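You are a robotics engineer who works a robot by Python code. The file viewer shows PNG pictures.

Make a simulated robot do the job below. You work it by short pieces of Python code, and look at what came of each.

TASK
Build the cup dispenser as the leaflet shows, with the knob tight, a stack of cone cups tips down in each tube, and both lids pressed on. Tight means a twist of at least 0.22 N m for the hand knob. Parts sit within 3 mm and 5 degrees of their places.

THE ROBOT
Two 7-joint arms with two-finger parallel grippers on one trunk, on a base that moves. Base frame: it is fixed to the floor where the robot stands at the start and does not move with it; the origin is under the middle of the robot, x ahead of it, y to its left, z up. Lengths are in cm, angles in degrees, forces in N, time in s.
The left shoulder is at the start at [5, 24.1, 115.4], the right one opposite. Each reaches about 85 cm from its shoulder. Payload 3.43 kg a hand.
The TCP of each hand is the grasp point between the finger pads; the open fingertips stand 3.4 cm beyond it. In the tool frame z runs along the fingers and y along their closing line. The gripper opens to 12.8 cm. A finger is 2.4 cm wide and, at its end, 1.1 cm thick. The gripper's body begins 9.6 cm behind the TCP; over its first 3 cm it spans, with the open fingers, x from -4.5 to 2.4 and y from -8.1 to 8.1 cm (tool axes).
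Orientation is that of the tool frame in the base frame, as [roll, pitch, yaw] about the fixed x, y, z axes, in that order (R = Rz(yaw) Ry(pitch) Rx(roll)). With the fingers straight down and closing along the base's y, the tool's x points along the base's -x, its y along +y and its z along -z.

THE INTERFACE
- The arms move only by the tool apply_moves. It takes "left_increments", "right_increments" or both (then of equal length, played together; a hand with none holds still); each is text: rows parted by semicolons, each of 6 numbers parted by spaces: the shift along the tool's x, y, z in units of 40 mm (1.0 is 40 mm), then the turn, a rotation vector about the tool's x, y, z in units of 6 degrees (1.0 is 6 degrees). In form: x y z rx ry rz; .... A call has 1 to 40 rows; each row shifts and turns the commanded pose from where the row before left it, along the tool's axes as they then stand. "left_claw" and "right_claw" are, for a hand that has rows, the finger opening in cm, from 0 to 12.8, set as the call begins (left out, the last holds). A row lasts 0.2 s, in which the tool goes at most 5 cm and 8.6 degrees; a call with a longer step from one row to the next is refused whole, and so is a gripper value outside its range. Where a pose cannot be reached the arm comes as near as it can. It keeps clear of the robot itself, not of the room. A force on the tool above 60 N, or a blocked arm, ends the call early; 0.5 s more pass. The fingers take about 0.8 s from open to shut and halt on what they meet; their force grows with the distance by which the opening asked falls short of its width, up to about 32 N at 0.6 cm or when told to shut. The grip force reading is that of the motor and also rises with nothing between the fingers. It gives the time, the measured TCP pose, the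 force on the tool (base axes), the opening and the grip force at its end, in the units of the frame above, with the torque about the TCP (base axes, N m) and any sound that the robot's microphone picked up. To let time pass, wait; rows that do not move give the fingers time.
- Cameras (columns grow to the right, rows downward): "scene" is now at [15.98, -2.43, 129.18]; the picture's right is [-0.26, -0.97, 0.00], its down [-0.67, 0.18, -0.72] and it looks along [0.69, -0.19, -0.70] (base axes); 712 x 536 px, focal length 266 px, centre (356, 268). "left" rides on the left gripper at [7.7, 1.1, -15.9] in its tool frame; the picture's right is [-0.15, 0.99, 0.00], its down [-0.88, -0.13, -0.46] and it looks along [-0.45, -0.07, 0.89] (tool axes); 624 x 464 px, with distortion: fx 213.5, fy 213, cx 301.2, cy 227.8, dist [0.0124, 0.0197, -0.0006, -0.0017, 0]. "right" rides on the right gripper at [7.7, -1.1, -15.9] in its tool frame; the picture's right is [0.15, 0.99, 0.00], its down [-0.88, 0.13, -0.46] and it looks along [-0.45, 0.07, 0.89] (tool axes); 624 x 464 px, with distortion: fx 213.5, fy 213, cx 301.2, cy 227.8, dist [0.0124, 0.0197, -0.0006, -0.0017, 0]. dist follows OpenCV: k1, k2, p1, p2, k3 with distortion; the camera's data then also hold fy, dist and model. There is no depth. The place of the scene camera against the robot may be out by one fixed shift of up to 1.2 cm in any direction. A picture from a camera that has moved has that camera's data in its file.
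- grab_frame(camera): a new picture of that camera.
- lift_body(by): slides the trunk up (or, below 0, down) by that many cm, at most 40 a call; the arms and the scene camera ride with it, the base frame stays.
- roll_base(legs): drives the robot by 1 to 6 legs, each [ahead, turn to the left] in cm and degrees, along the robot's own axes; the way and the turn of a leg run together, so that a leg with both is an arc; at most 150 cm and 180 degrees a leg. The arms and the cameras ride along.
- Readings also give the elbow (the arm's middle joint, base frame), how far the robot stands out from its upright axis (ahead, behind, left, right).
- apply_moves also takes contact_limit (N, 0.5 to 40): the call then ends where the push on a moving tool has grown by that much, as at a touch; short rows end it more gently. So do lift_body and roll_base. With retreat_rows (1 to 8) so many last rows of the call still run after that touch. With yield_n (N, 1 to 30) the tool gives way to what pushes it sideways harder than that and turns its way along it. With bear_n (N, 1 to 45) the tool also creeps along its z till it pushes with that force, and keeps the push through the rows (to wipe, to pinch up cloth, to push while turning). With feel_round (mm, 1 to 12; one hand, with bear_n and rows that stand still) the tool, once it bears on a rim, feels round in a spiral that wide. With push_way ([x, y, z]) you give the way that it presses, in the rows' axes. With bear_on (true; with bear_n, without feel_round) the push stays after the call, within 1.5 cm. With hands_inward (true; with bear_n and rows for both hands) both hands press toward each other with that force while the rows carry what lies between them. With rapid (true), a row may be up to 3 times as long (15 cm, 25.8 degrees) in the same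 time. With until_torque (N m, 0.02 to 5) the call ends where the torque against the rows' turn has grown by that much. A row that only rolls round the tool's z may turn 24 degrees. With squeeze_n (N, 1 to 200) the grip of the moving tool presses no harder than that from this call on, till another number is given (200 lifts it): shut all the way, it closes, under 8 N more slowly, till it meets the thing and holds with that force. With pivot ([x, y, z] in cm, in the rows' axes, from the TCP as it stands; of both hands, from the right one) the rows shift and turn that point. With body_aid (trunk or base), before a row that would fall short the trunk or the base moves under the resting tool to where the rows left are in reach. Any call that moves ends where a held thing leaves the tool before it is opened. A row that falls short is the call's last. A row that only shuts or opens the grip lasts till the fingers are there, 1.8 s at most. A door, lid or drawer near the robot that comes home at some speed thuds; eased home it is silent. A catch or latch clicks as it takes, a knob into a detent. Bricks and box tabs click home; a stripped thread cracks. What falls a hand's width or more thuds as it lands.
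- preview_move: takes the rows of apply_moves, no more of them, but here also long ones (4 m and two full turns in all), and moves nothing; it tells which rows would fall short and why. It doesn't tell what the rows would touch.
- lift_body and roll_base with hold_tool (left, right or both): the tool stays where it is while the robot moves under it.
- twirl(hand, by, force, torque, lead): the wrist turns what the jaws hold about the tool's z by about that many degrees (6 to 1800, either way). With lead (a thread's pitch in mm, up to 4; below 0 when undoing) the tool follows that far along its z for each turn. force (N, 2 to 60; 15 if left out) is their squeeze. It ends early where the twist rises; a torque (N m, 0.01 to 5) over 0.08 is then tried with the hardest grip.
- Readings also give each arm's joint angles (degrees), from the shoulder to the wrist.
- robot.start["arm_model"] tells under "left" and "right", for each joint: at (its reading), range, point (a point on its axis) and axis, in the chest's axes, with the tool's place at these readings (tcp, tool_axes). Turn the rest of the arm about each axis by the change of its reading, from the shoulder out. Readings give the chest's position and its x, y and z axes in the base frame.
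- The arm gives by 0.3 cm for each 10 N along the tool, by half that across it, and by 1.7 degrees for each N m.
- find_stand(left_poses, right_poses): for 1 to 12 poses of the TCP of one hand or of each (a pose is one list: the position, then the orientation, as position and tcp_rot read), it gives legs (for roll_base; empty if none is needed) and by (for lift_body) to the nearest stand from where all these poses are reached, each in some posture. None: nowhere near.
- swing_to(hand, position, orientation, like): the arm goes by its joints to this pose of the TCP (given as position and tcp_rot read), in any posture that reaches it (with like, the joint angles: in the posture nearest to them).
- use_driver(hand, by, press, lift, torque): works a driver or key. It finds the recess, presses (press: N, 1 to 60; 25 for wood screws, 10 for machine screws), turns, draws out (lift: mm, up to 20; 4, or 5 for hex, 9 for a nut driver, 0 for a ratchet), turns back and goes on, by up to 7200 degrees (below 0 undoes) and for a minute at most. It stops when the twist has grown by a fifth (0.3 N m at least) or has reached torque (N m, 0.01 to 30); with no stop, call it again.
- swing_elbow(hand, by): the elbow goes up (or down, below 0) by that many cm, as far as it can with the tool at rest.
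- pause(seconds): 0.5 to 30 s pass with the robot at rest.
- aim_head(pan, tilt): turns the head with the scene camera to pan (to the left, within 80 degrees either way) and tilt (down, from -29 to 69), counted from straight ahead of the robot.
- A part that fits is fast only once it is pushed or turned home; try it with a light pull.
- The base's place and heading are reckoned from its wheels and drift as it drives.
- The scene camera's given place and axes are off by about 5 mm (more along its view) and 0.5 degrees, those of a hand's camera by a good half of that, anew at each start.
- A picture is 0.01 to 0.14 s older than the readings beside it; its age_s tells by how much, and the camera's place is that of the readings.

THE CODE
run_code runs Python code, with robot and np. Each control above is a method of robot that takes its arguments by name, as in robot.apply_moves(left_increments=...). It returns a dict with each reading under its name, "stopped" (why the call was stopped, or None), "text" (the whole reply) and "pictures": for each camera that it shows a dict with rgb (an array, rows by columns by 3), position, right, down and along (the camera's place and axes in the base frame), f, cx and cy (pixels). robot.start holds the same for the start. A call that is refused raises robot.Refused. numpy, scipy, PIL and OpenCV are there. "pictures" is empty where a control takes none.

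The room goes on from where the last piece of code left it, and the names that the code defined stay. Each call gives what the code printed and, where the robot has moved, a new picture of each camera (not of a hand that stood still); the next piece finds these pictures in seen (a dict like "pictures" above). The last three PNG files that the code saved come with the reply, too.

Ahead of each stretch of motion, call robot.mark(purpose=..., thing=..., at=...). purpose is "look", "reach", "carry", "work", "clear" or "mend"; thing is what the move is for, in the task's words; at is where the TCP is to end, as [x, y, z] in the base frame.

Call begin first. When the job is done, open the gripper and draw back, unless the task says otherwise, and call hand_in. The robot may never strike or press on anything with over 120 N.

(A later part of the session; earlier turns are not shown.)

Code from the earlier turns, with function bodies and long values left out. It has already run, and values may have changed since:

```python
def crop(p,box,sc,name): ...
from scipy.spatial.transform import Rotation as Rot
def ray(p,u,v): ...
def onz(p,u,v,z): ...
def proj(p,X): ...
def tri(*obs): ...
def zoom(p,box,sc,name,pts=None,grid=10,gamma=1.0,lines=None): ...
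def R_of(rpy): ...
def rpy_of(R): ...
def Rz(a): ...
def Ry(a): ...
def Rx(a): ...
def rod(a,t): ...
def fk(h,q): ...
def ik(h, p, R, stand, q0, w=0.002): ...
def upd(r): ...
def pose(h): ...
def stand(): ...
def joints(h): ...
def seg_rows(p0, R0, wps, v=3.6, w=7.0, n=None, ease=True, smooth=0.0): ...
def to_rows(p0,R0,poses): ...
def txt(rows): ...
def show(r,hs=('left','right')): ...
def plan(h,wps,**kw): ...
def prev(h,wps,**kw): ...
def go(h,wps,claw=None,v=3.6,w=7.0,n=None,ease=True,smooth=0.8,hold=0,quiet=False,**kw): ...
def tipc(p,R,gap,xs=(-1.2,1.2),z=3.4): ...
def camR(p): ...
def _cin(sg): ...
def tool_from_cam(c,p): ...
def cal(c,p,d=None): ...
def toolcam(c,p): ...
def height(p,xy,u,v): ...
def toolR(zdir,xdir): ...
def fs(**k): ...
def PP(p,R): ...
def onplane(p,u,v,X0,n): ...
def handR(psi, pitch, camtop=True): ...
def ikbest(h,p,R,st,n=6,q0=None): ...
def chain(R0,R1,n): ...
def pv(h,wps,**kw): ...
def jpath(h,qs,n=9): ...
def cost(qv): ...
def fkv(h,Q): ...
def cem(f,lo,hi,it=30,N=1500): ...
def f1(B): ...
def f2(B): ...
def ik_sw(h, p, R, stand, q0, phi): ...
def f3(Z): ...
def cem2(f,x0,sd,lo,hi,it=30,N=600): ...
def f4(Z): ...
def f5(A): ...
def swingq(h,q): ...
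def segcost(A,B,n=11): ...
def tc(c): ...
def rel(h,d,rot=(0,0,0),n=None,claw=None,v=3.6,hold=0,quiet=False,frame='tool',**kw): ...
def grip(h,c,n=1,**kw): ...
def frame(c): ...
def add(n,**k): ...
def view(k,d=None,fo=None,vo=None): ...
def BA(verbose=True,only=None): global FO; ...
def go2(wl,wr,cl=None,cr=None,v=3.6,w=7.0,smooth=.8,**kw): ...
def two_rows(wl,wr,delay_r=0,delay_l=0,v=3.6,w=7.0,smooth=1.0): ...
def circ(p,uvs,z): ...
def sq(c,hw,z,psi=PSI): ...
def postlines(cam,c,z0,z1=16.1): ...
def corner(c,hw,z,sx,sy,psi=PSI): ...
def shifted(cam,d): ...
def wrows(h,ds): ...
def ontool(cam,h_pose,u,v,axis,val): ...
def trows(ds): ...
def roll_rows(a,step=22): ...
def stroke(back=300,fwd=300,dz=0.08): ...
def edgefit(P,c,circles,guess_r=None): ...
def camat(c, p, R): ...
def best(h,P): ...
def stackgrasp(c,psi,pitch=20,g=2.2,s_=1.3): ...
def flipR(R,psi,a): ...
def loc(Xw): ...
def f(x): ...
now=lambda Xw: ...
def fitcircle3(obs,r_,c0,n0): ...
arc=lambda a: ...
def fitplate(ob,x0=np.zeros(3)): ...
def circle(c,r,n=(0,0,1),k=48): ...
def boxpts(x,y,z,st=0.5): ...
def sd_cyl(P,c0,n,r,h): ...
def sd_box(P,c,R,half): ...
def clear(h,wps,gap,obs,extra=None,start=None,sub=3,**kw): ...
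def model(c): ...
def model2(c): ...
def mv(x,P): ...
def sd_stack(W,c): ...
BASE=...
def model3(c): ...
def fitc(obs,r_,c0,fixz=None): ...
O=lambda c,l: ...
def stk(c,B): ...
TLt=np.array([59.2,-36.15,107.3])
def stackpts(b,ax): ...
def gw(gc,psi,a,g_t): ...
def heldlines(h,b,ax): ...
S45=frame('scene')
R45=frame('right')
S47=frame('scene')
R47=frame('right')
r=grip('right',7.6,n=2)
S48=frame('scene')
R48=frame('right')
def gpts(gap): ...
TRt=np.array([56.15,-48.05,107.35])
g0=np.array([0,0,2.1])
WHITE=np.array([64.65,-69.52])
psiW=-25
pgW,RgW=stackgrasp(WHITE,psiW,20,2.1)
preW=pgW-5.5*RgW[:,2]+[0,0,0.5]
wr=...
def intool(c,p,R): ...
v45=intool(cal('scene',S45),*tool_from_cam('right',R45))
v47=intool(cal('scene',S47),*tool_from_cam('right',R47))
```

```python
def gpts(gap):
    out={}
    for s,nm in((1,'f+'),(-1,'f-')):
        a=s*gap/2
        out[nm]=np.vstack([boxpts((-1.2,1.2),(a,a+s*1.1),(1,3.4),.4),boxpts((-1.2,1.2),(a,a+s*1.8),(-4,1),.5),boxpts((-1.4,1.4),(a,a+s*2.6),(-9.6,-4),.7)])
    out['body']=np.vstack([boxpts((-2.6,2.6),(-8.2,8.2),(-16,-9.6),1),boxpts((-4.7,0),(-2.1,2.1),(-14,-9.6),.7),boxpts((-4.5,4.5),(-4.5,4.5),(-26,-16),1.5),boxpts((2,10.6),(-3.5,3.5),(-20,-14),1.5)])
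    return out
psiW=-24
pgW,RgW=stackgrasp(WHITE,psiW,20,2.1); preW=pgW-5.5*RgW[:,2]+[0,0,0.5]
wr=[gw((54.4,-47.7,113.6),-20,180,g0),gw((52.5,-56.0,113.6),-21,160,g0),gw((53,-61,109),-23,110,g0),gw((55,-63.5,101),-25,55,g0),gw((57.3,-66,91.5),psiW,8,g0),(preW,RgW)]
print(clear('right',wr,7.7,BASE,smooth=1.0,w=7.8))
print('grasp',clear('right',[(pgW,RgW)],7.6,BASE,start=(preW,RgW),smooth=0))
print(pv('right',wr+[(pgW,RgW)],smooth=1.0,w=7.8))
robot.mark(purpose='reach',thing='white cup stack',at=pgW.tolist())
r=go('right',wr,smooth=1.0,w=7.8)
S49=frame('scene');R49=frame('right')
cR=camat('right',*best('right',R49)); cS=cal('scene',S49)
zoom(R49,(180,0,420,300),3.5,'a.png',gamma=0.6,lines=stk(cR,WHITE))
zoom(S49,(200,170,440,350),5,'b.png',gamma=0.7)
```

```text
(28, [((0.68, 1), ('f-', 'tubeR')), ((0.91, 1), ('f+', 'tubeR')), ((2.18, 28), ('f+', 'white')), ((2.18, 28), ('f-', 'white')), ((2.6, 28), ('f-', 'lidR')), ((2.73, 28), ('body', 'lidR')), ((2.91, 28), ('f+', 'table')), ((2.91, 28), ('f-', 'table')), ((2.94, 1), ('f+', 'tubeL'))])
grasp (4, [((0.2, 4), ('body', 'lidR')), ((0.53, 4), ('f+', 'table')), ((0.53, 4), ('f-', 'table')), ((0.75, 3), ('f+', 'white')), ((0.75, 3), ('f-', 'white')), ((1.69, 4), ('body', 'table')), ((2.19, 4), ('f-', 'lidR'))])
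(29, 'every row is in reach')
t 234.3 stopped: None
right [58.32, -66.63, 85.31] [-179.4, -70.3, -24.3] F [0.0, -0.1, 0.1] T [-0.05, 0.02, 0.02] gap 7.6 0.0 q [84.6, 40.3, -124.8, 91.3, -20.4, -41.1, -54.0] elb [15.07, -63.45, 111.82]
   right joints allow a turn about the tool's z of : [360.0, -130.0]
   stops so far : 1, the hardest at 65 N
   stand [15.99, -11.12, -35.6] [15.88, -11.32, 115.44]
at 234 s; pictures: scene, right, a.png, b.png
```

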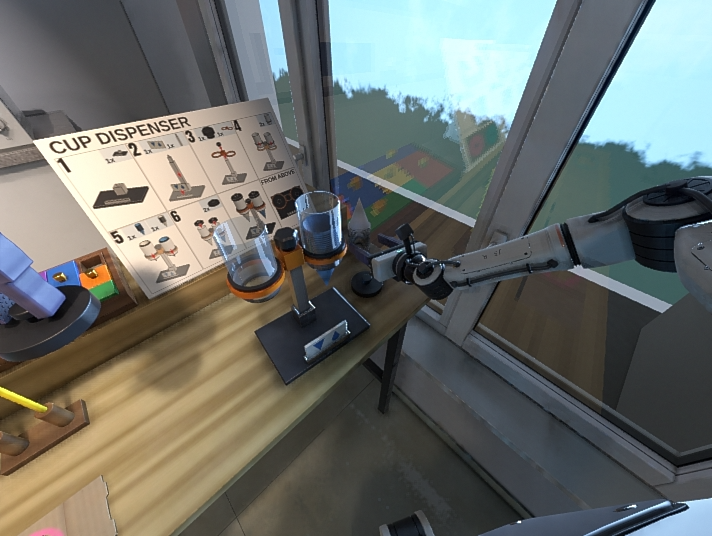

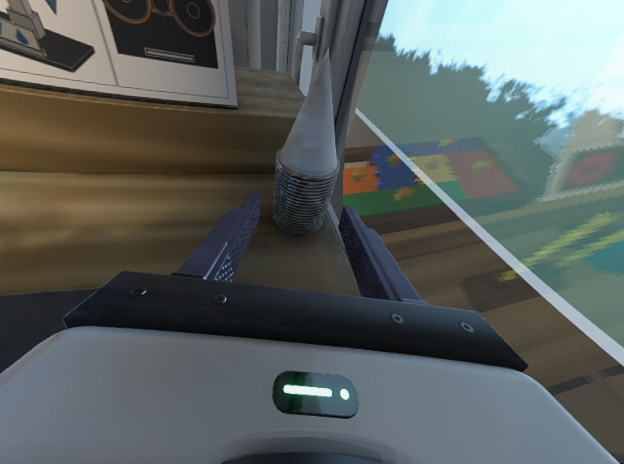

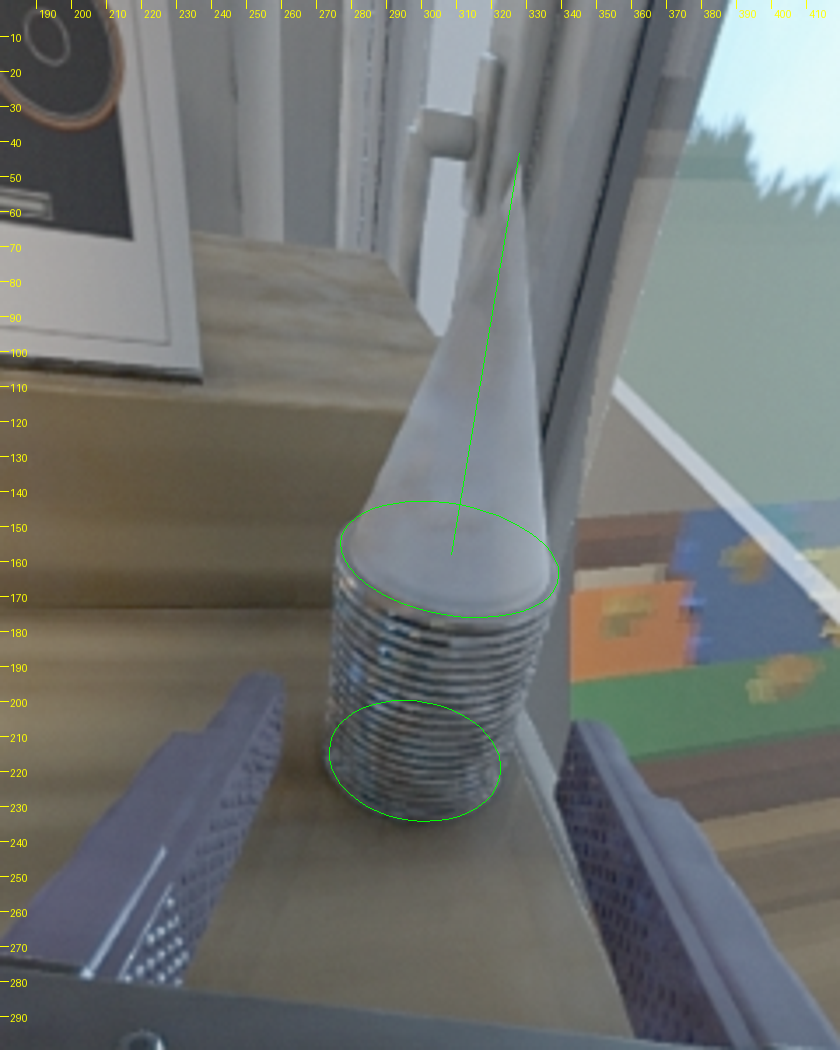

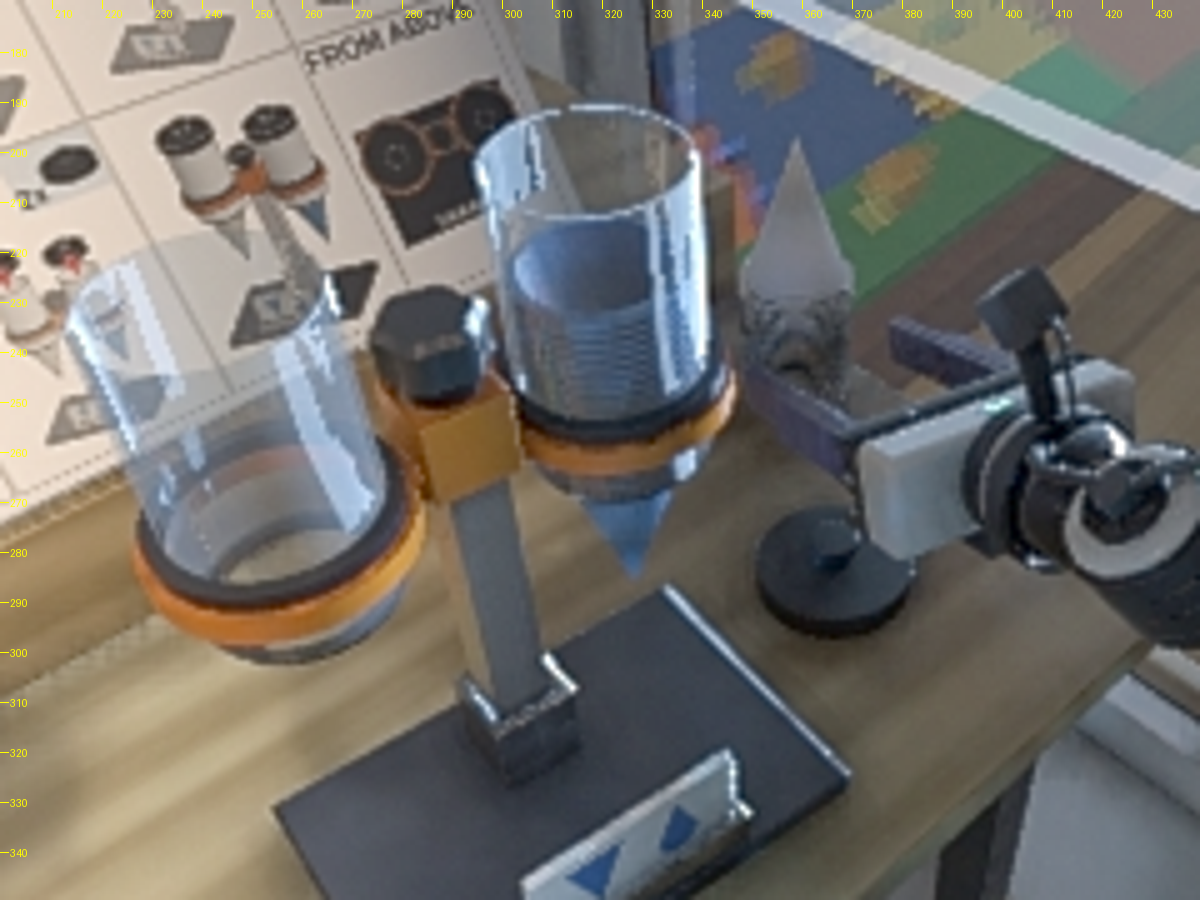

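```python
WHITE=np.array([64.67,-69.45]); pgW,RgW=stackgrasp(WHITE,psiW,20,2.25)
prb,Rrb=best('right',R49); off=pose('right')[0]-prb
robot.mark(purpose='reach',thing='white cup stack',at=pgW.tolist())
r=go('right',[(pgW+off-2.2*RgW[:,2]+[0,0,0.1],RgW),(pgW+off,RgW)],v=1.3,smooth=0.5)
r=grip('right',0,n=1)
S50=frame('scene');R50=frame('right')
cR=camat('right',*best('right',R50)); cS=cal('scene',S50)
zoom(R50,(180,0,420,300),3.5,'a.png',gamma=0.6,lines=stk(cR,WHITE))
pr0,Rr0=best('right',R50)
sW0=Rr0.T@(np.r_[WHITE,80.06]-pr0); sWax=Rr0.T@[0,0,1.]; print('stack base in tool',sW0,sWax)
zoom(S50,(200,170,440,350),5,'b.png',gamma=0.7,lines=[proj(cS,circle(TLt,3.5)),proj(cS,circle(TRt,3.5))])
```

```text
t 236.2 stopped: None
right [62.82, -68.63, 82.72] [179.2, -70.1, -23.5] F [0.5, 0.3, 0.8] T [-0.01, -0.01, 0.03] gap 7.6 0.0 q [79.6, 31.9, -122.0, 74.9, -21.5, -34.7, -50.9] elb [18.87, -61.57, 109.34]
   right joints allow a turn about the tool's z of : [360.0, -140.0]
   stops so far : 1, the hardest at 65 N
   stand [15.99, -11.12, -35.6] [15.89, -11.32, 115.44]
t 237.8 stopped: None
right [62.83, -68.63, 82.73] [179.2, -70.1, -23.5] F [0.2, 0.0, 0.3] T [-0.03, -0.03, 0.0] gap 6.07 8.7 q [79.6, 31.8, -121.9, 74.9, -21.5, -34.7, -50.9] elb [18.87, -61.57, 109.34]
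   left_mean force : [-0.23, -0.16, 0.02]
   right_mean force : [0.04, -0.14, -0.06]
   right joints allow a turn about the tool's z of : [360.0, -140.0]
   stops so far : 1, the hardest at 65 N
   stand [15.99, -11.12, -35.6] [15.88, -11.32, 115.44]
stack base in tool [-1.95 -0.06  2.85] [ 0.94  0.01 -0.34]
at 238 s; pictures: scene, right, a.png, b.png
```

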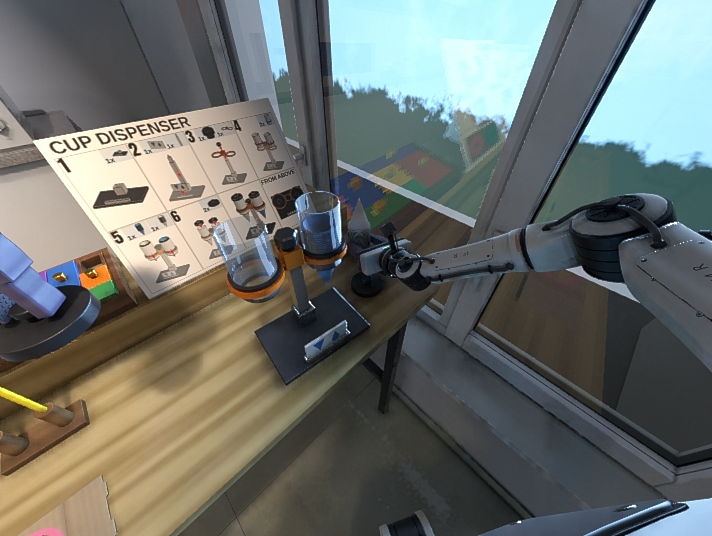

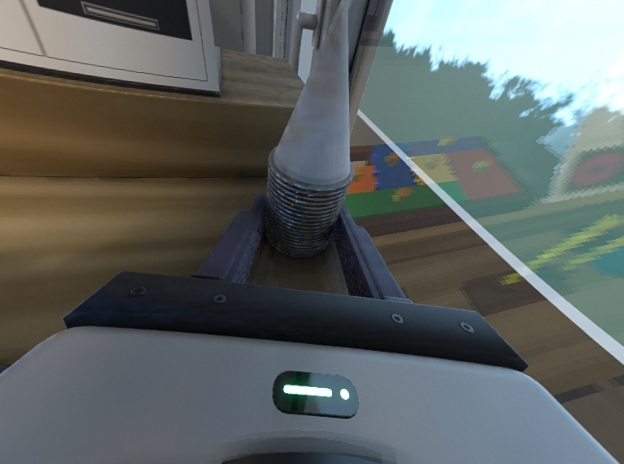

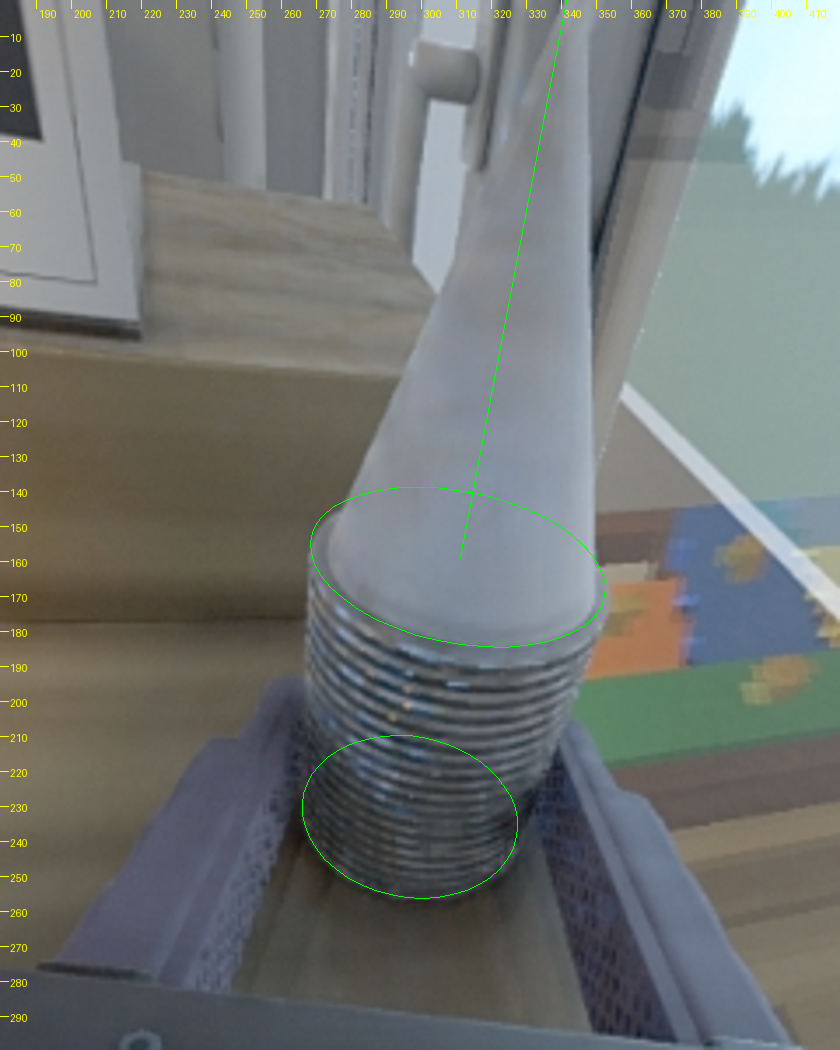

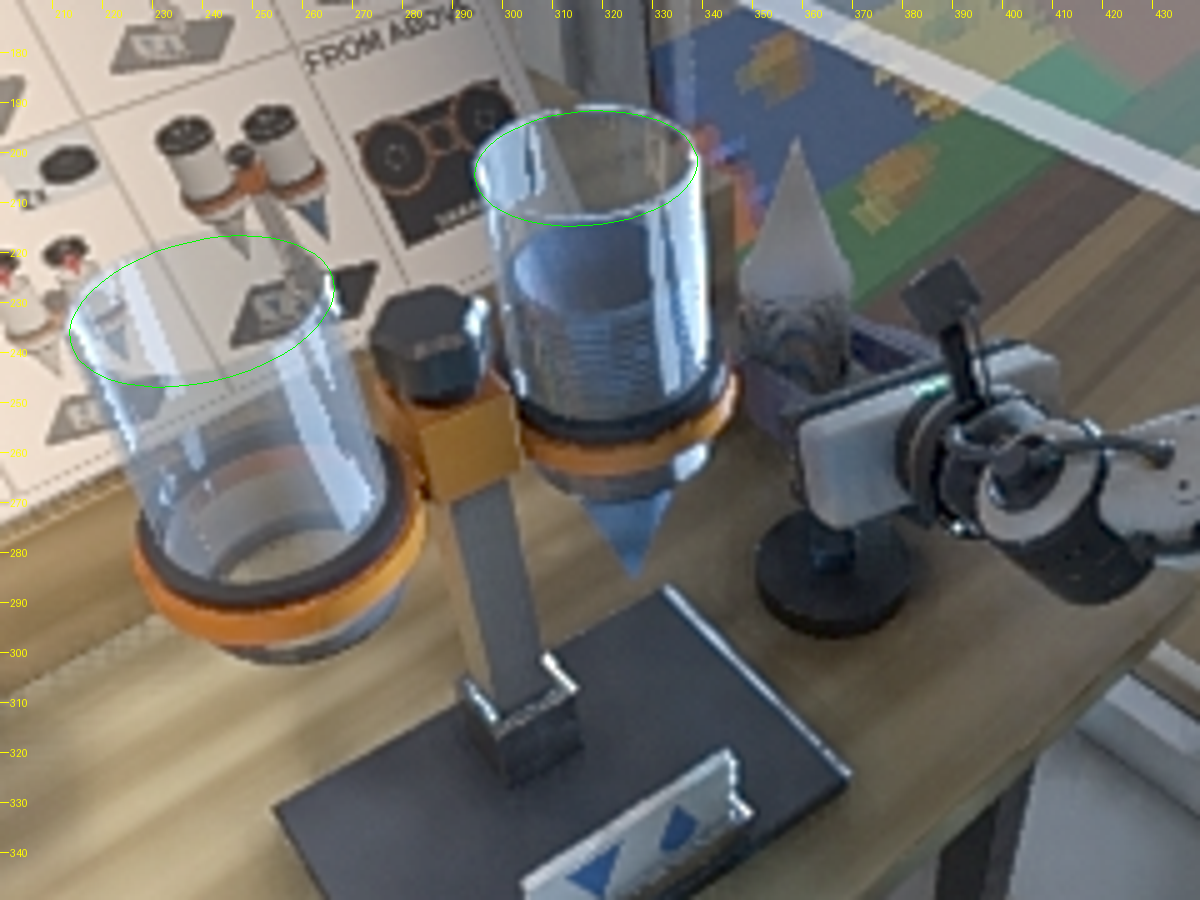

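```python
TLt=np.array([59.3,-36.0,107.35]); HW=stackpts(sW0,sWax); gW=sW0+1.9*sWax; print(gW)
def upright(psi,ax,a=180):
    R=flipR(handR(psi,20),psi,a); v=R@ax; t=np.array([0,0,-1.]); c=np.cross(v,t)
    return Rot.from_rotvec(c/np.linalg.norm(c)*np.arccos(v@t)).as_matrix()@R
psiI=-6; RI=upright(psiI,sWax)
wr=[gw((64.4,-69.1,88.5),psiW,0,gW),gw((62,-65.5,99),-23,12,gW),gw((58.5,-61.5,110),-21,50,gW),gw((57,-56,118.5),-17,95,gW),gw((57.8,-46.5,123.5),-11,143,gW),(np.r_[TLt[:2],123.0]-RI@gW,RI)]
O2={k:v for k,v in BASE.items() if k!='white'}
O2['lefthand']=lambda W:np.minimum(sd_box(W,pose('left')[0]+pose('left')[1]@[0,0,-2],pose('left')[1],(4,4,7.6)),sd_box(W,pose('left')[0]+pose('left')[1]@[3,0,-16],pose('left')[1],(8,8.1,6.5)))
print(clear('right',wr,6.1,O2,extra=HW,smooth=1.3,w=7.8))
insW=(np.r_[TLt[:2],109.75]-RI@gW,RI)
print(clear('right',[insW],6.1,O2,start=wr[-1]))
print(pv('right',wr+[insW],smooth=1.3,w=7.8))
q=np.array(joints('right'),float)
for p_,R_ in wr+[insW]:
    q,e,pts=ik('right',p_,R_,(15.99,-11.3,-35.6,115.3),q); print(q.round(0),round(e,2),pts[3].round(0),pts[5].round(0))
```

```text
[-0.16 -0.05  2.21]
(29, [((-0.13, 1), ('held', 'table')), ((0.02, 1), ('body', 'lidR')), ((0.36, 1), ('f-', 'table')), ((0.4, 1), ('f+', 'table')), ((1.51, 1), ('body', 'table')), ((1.74, 6), ('body', 'ringR')), ((1.8, 29), ('held', 'tubeL')), ((2.09, 1), ('f-', 'lidR')), ((2.67, 26), ('held', 'tubeR')), ((2.78, 7), ('body', 'tubeR'))])
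(6, [((0.23, 6), ('f-', 'tubeL')), ((0.27, 6), ('f+', 'tubeL'))])
(33, 'every row is in reach')
[  91.   35. -125.   85.  -11.  -35.  -57.] 0.0 [ 18. -63. 114.] [ 42. -59.  97.]
[ 106.   44. -126.  102.    3.  -33.  -59.] 0.0 [ 13. -64. 121.] [ 39. -58. 108.]
[ 112.   60. -116.  112.   17.  -19.  -44.] 0.0 [  4. -64. 121.] [ 33. -59. 116.]
[ 88.  65. -83. 118.  14. -15.  -8.] 0.0 [  2. -65. 115.] [ 31. -57. 118.]
[ 58.  45. -52. 128.  -2. -35.  31.] 0.0 [ 10. -63. 104.] [ 33. -47. 116.]
[ 43.  12. -51. 130. -23. -55.  49.] 0.0 [ 21. -50.  94.] [ 35. -33. 114.]
[ 21.  16. -54. 123. -52. -35.  66.] 0.0 [ 12. -47.  88.] [ 35. -33. 101.]
at 238 s; pictures: scene
```

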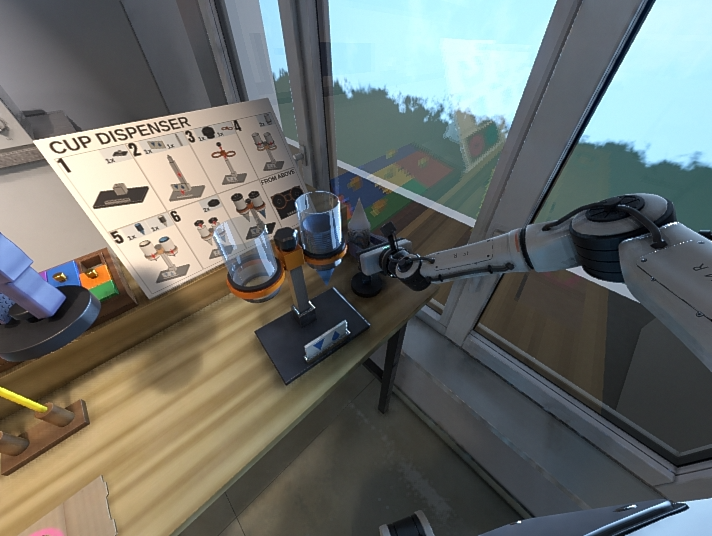

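```python
wr=[gw((64.5,-69.3,88.5),psiW,0,gW),gw((62,-67.3,99),-23,10,gW),gw((58.5,-63,110.5),-21,48,gW),gw((57,-56.5,119),-17,95,gW),gw((57.8,-46.5,124),-11,143,gW),(np.r_[TLt[:2],123.2]-RI@gW,RI)]
print(clear('right',wr,6.1,O2,extra=HW,smooth=1.3,w=7.8))
robot.mark(purpose='carry',thing='white cup stack',at=insW[0].tolist())
r=go('right',wr,smooth=1.3,w=7.8)
S51=frame('scene');R51=frame('right')
cS=cal('scene',S51); cR=camat('right',*best('right',R51))
pr,Rr=best('right',R51); sb=pr+Rr@sW0; sa=Rr@sWax; print(sb,sa,sb+15.6*sa)
zoom(R51,(180,0,420,300),3.5,'a.png',gamma=0.8,lines=heldlines('right',sW0,sWax))
zoom(S51,(130,60,400,330),4,'b.png',gamma=0.7,lines=[proj(cS,circle(TLt,3.5)),proj(cS,circle(sb+7.7*sa,3.05,sa)),proj(cS,[sb+7.7*sa,sb+15.6*sa])])
```

```text
(29, [((-0.13, 1), ('held', 'table')), ((0.02, 1), ('body', 'lidR')), ((0.36, 1), ('f-', 'table')), ((0.4, 1), ('f+', 'table')), ((1.51, 1), ('body', 'table')), ((2.0, 29), ('held', 'tubeL')), ((2.09, 1), ('f-', 'lidR')), ((2.94, 6), ('body', 'ringR')), ((2.99, 26), ('held', 'tubeR'))])
t 244.4 stopped: None
right [57.31, -35.96, 122.6] [0.0, 70.4, -6.0] F [0.1, 0.0, -0.6] T [0.0, 0.0, 0.02] gap 6.07 9.6 q [41.3, 9.1, -48.5, 130.6, -20.9, -55.2, 44.1] elb [21.49, -49.24, 92.7]
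   right joints allow a turn about the tool's z of : [70.0, -350.0]
   stops so far : 1, the hardest at 65 N
   stand [15.99, -11.12, -35.6] [15.96, -11.37, 115.36]
[ 59.36 -36.2  125.4 ] [-0.01  0.   -1.  ] [ 59.28 -36.13 109.8 ]
at 244 s; pictures: scene, right, a.png, b.png
```

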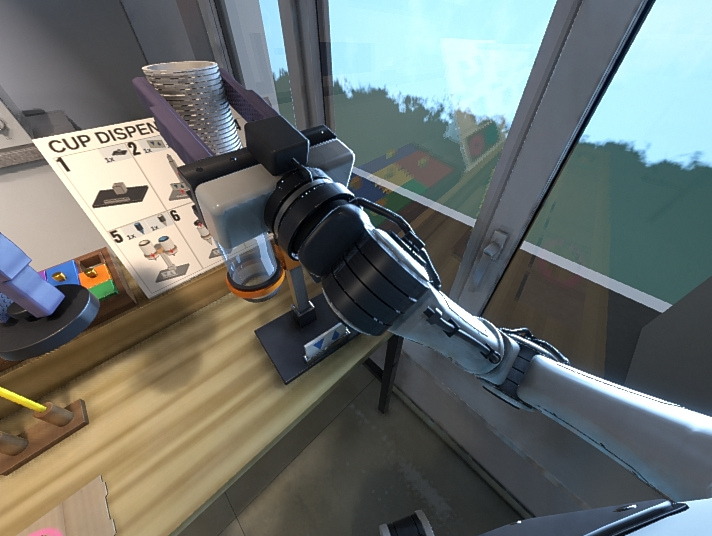

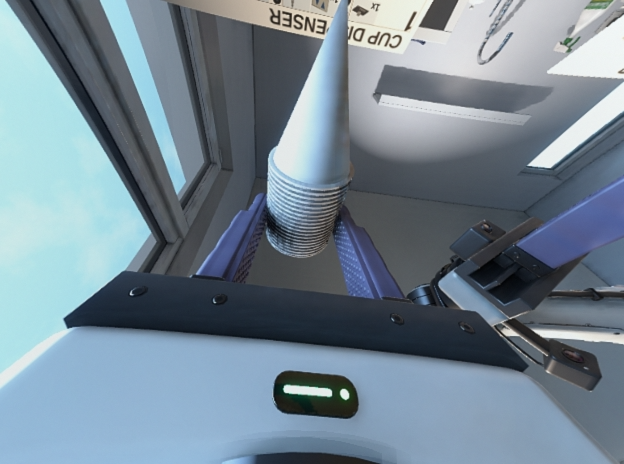

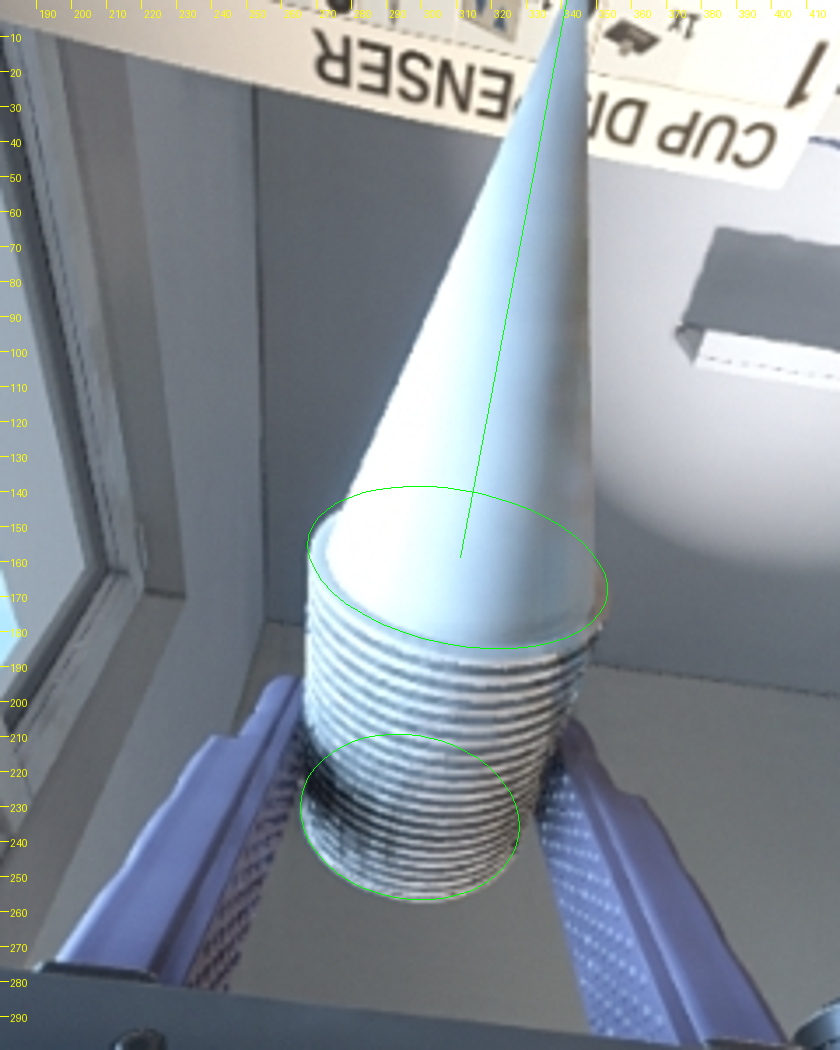

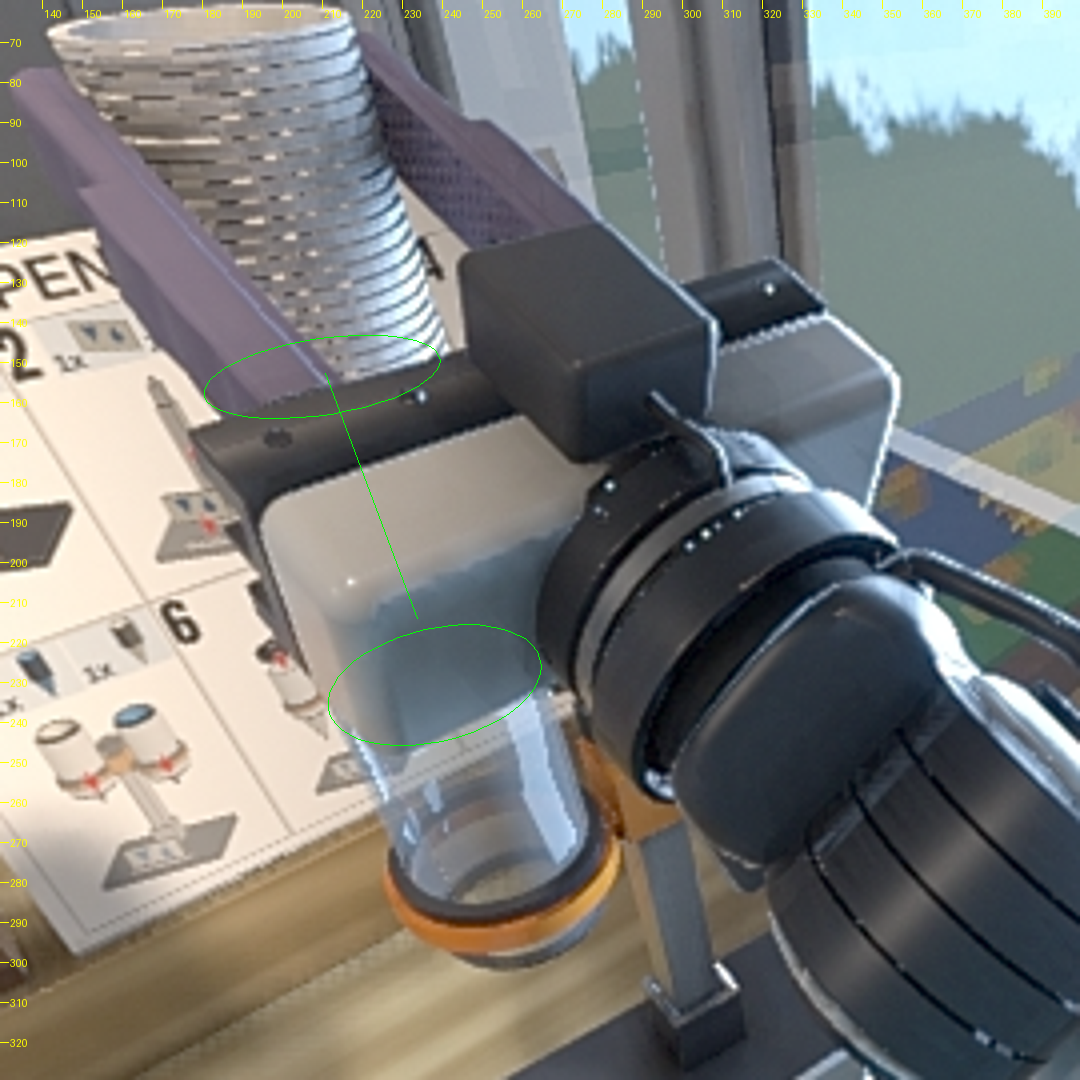

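```python
d=np.array([0,0.35,-8.8])
r=upd(robot.apply_moves(right_increments=txt(wrows('right',[d*x for x in(.08,.2,.26,.24,.15,.07)])))); show(r,('right',))
S52=frame('scene');R52=frame('right')
cS=cal('scene',S52); cR=camat('right',*best('right',R52))
pr,Rr=best('right',R52); sb=pr+Rr@sW0; sa=Rr@sWax; print(sb,sa,sb+7.7*sa)
zoom(R52,(230,40,410,220),6.5,'a.png',gamma=1.3)
zoom(R52,(230,40,410,220),6.5,'b.png',gamma=1.3,lines=heldlines('right',sW0,sWax)+[proj(cR,circle(TLt,3.5))])
```

```text
t 246.0 stopped: None
right [57.39, -35.54, 113.68] [-0.3, 70.3, -6.1] F [1.7, -0.2, -1.2] T [0.03, -0.01, 0.03] gap 6.07 9.6 q [25.8, 12.8, -51.5, 127.4, -38.0, -40.8, 53.1] elb [14.76, -46.7, 88.43]
   right joints allow a turn about the tool's z of : [60.0, -330.0]
   stops so far : 1, the hardest at 65 N
   stand [15.99, -11.12, -35.6] [15.96, -11.37, 115.38]
[ 59.4  -35.9  116.58] [-0.  0. -1.] [ 59.37 -35.87 108.88]
at 246 s; pictures: scene, right, a.png, b.png
```

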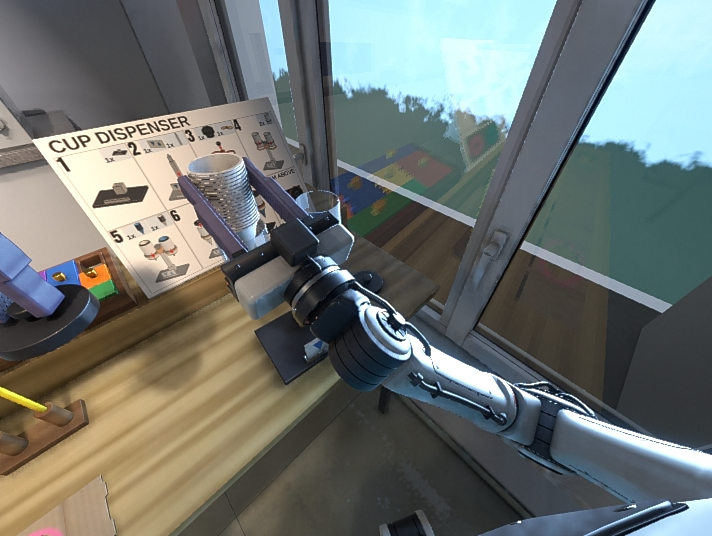

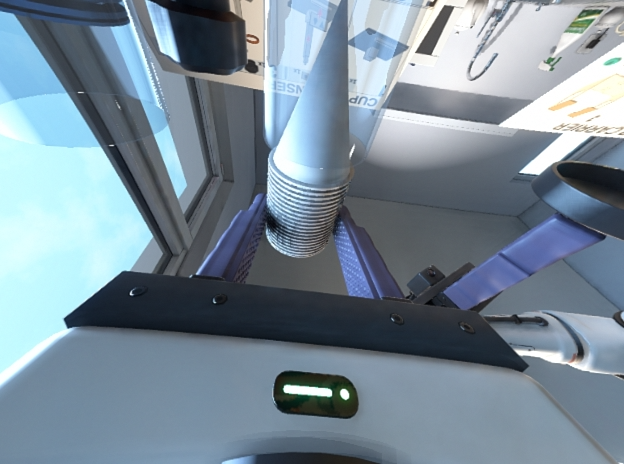

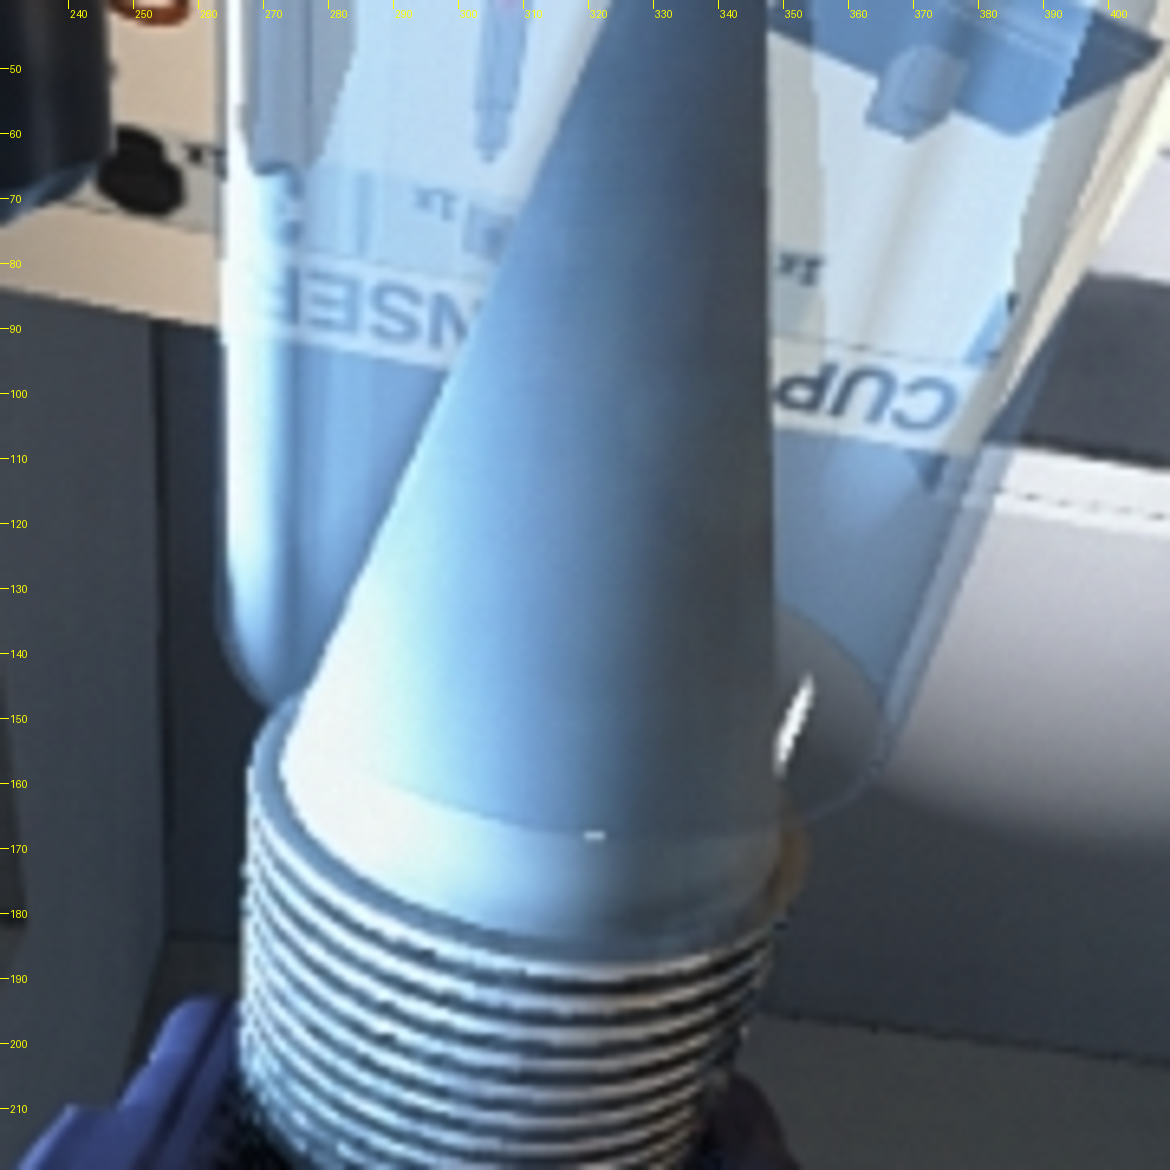

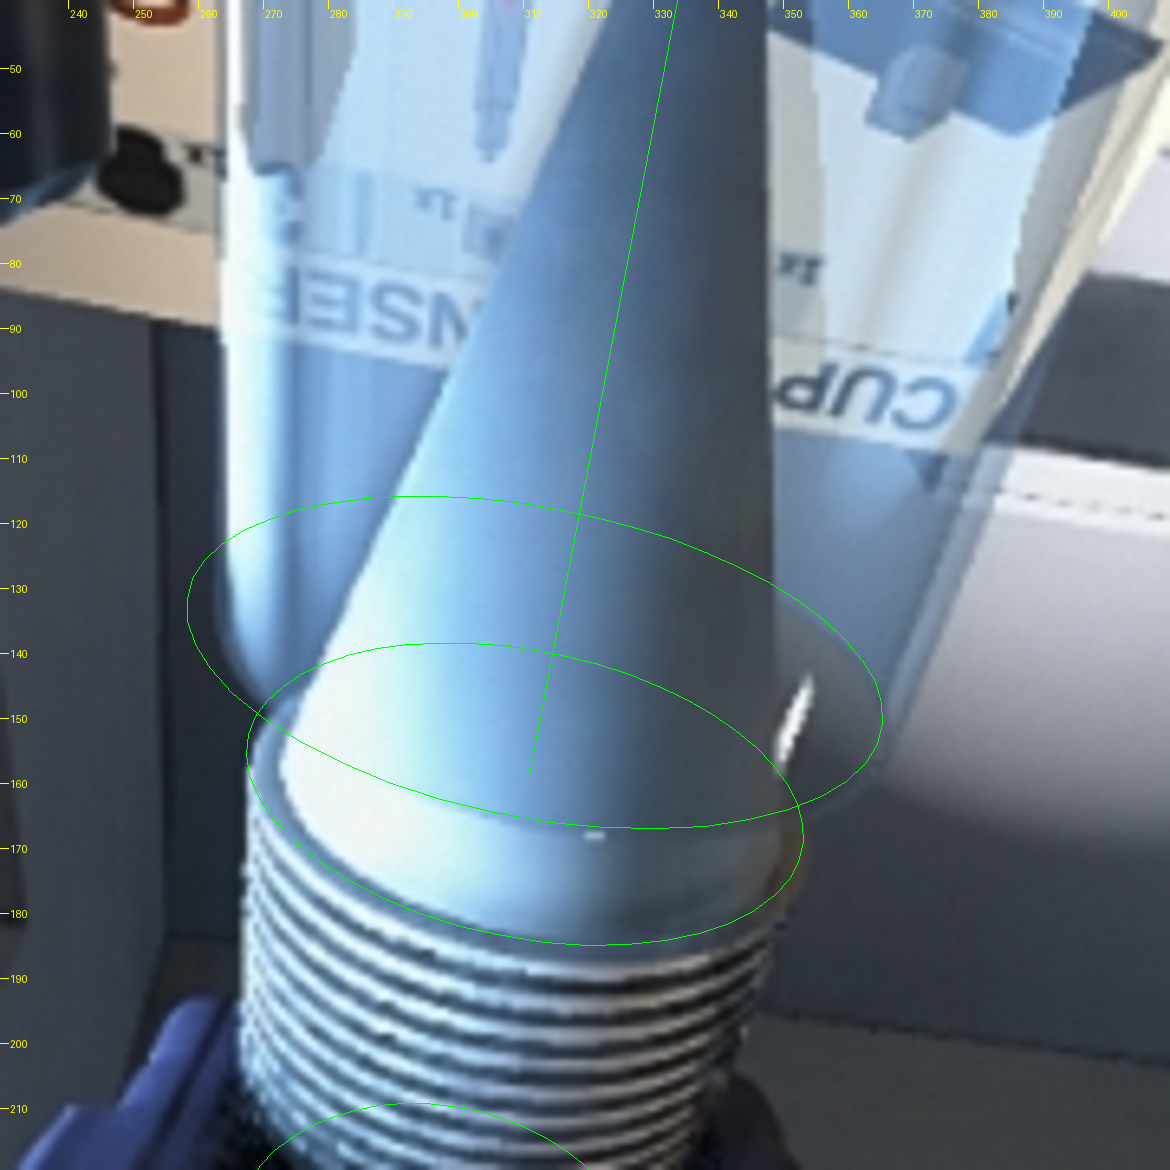

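```python
ds=[(0.03,0.04,-0.5),(0,0.02,-0.6),(0,0,-0.5),(0,0,-0.5),(0,0,-0.6),(0,0,-0.7),(0,0,-0.7),(0,0,-0.4),(0,0,-0.2)]
r=upd(robot.apply_moves(right_increments=txt(wrows('right',ds)),contact_limit=2.5)); show(r,('right',))
R53=frame('right')
if r['stopped'] is None:
    robot.mark(purpose='clear',thing='white cup stack',at=pose('right')[0].tolist())
    r=grip('right',7.6,n=2)
S54=frame('scene');R54=frame('right')
zoom(R53,(160,0,460,300),3,'a.png',gamma=0.9)
zoom(R54,(160,0,460,300),3,'b.png',gamma=0.9)
```

```text
t 248.3 stopped: None
right [57.33, -35.57, 109.06] [-0.2, 70.5, -6.2] F [0.7, 0.6, -0.6] T [-0.01, 0.0, 0.0] gap 6.07 9.6 q [17.0, 12.4, -49.8, 123.4, -48.5, -31.6, 58.8] elb [11.47, -44.16, 86.46]
   right joints allow a turn about the tool's z of : [50.0, -320.0]
   stops so far : 1, the hardest at 65 N
   stand [15.99, -11.12, -35.6] [15.96, -11.38, 115.38]
t 249.1 stopped: None
right [57.33, -35.57, 109.06] [-0.2, 70.5, -6.2] F [-0.1, 0.1, 0.3] T [-0.01, 0.0, 0.01] gap 7.57 0.0 q [17.0, 12.3, -49.8, 123.4, -48.5, -31.6, 58.8] elb [11.47, -44.16, 86.46]
   left_mean force : [0.24, 0.02, -0.46]
   right_mean force : [0.06, -0.27, -0.27]
   right joints allow a turn about the tool's z of : [50.0, -320.0]
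   stops so far : 1, the hardest at 65 N
   stand [15.99, -11.12, -35.6] [15.96, -11.38, 115.38]
at 249 s; pictures: scene, right, a.png, b.png
```

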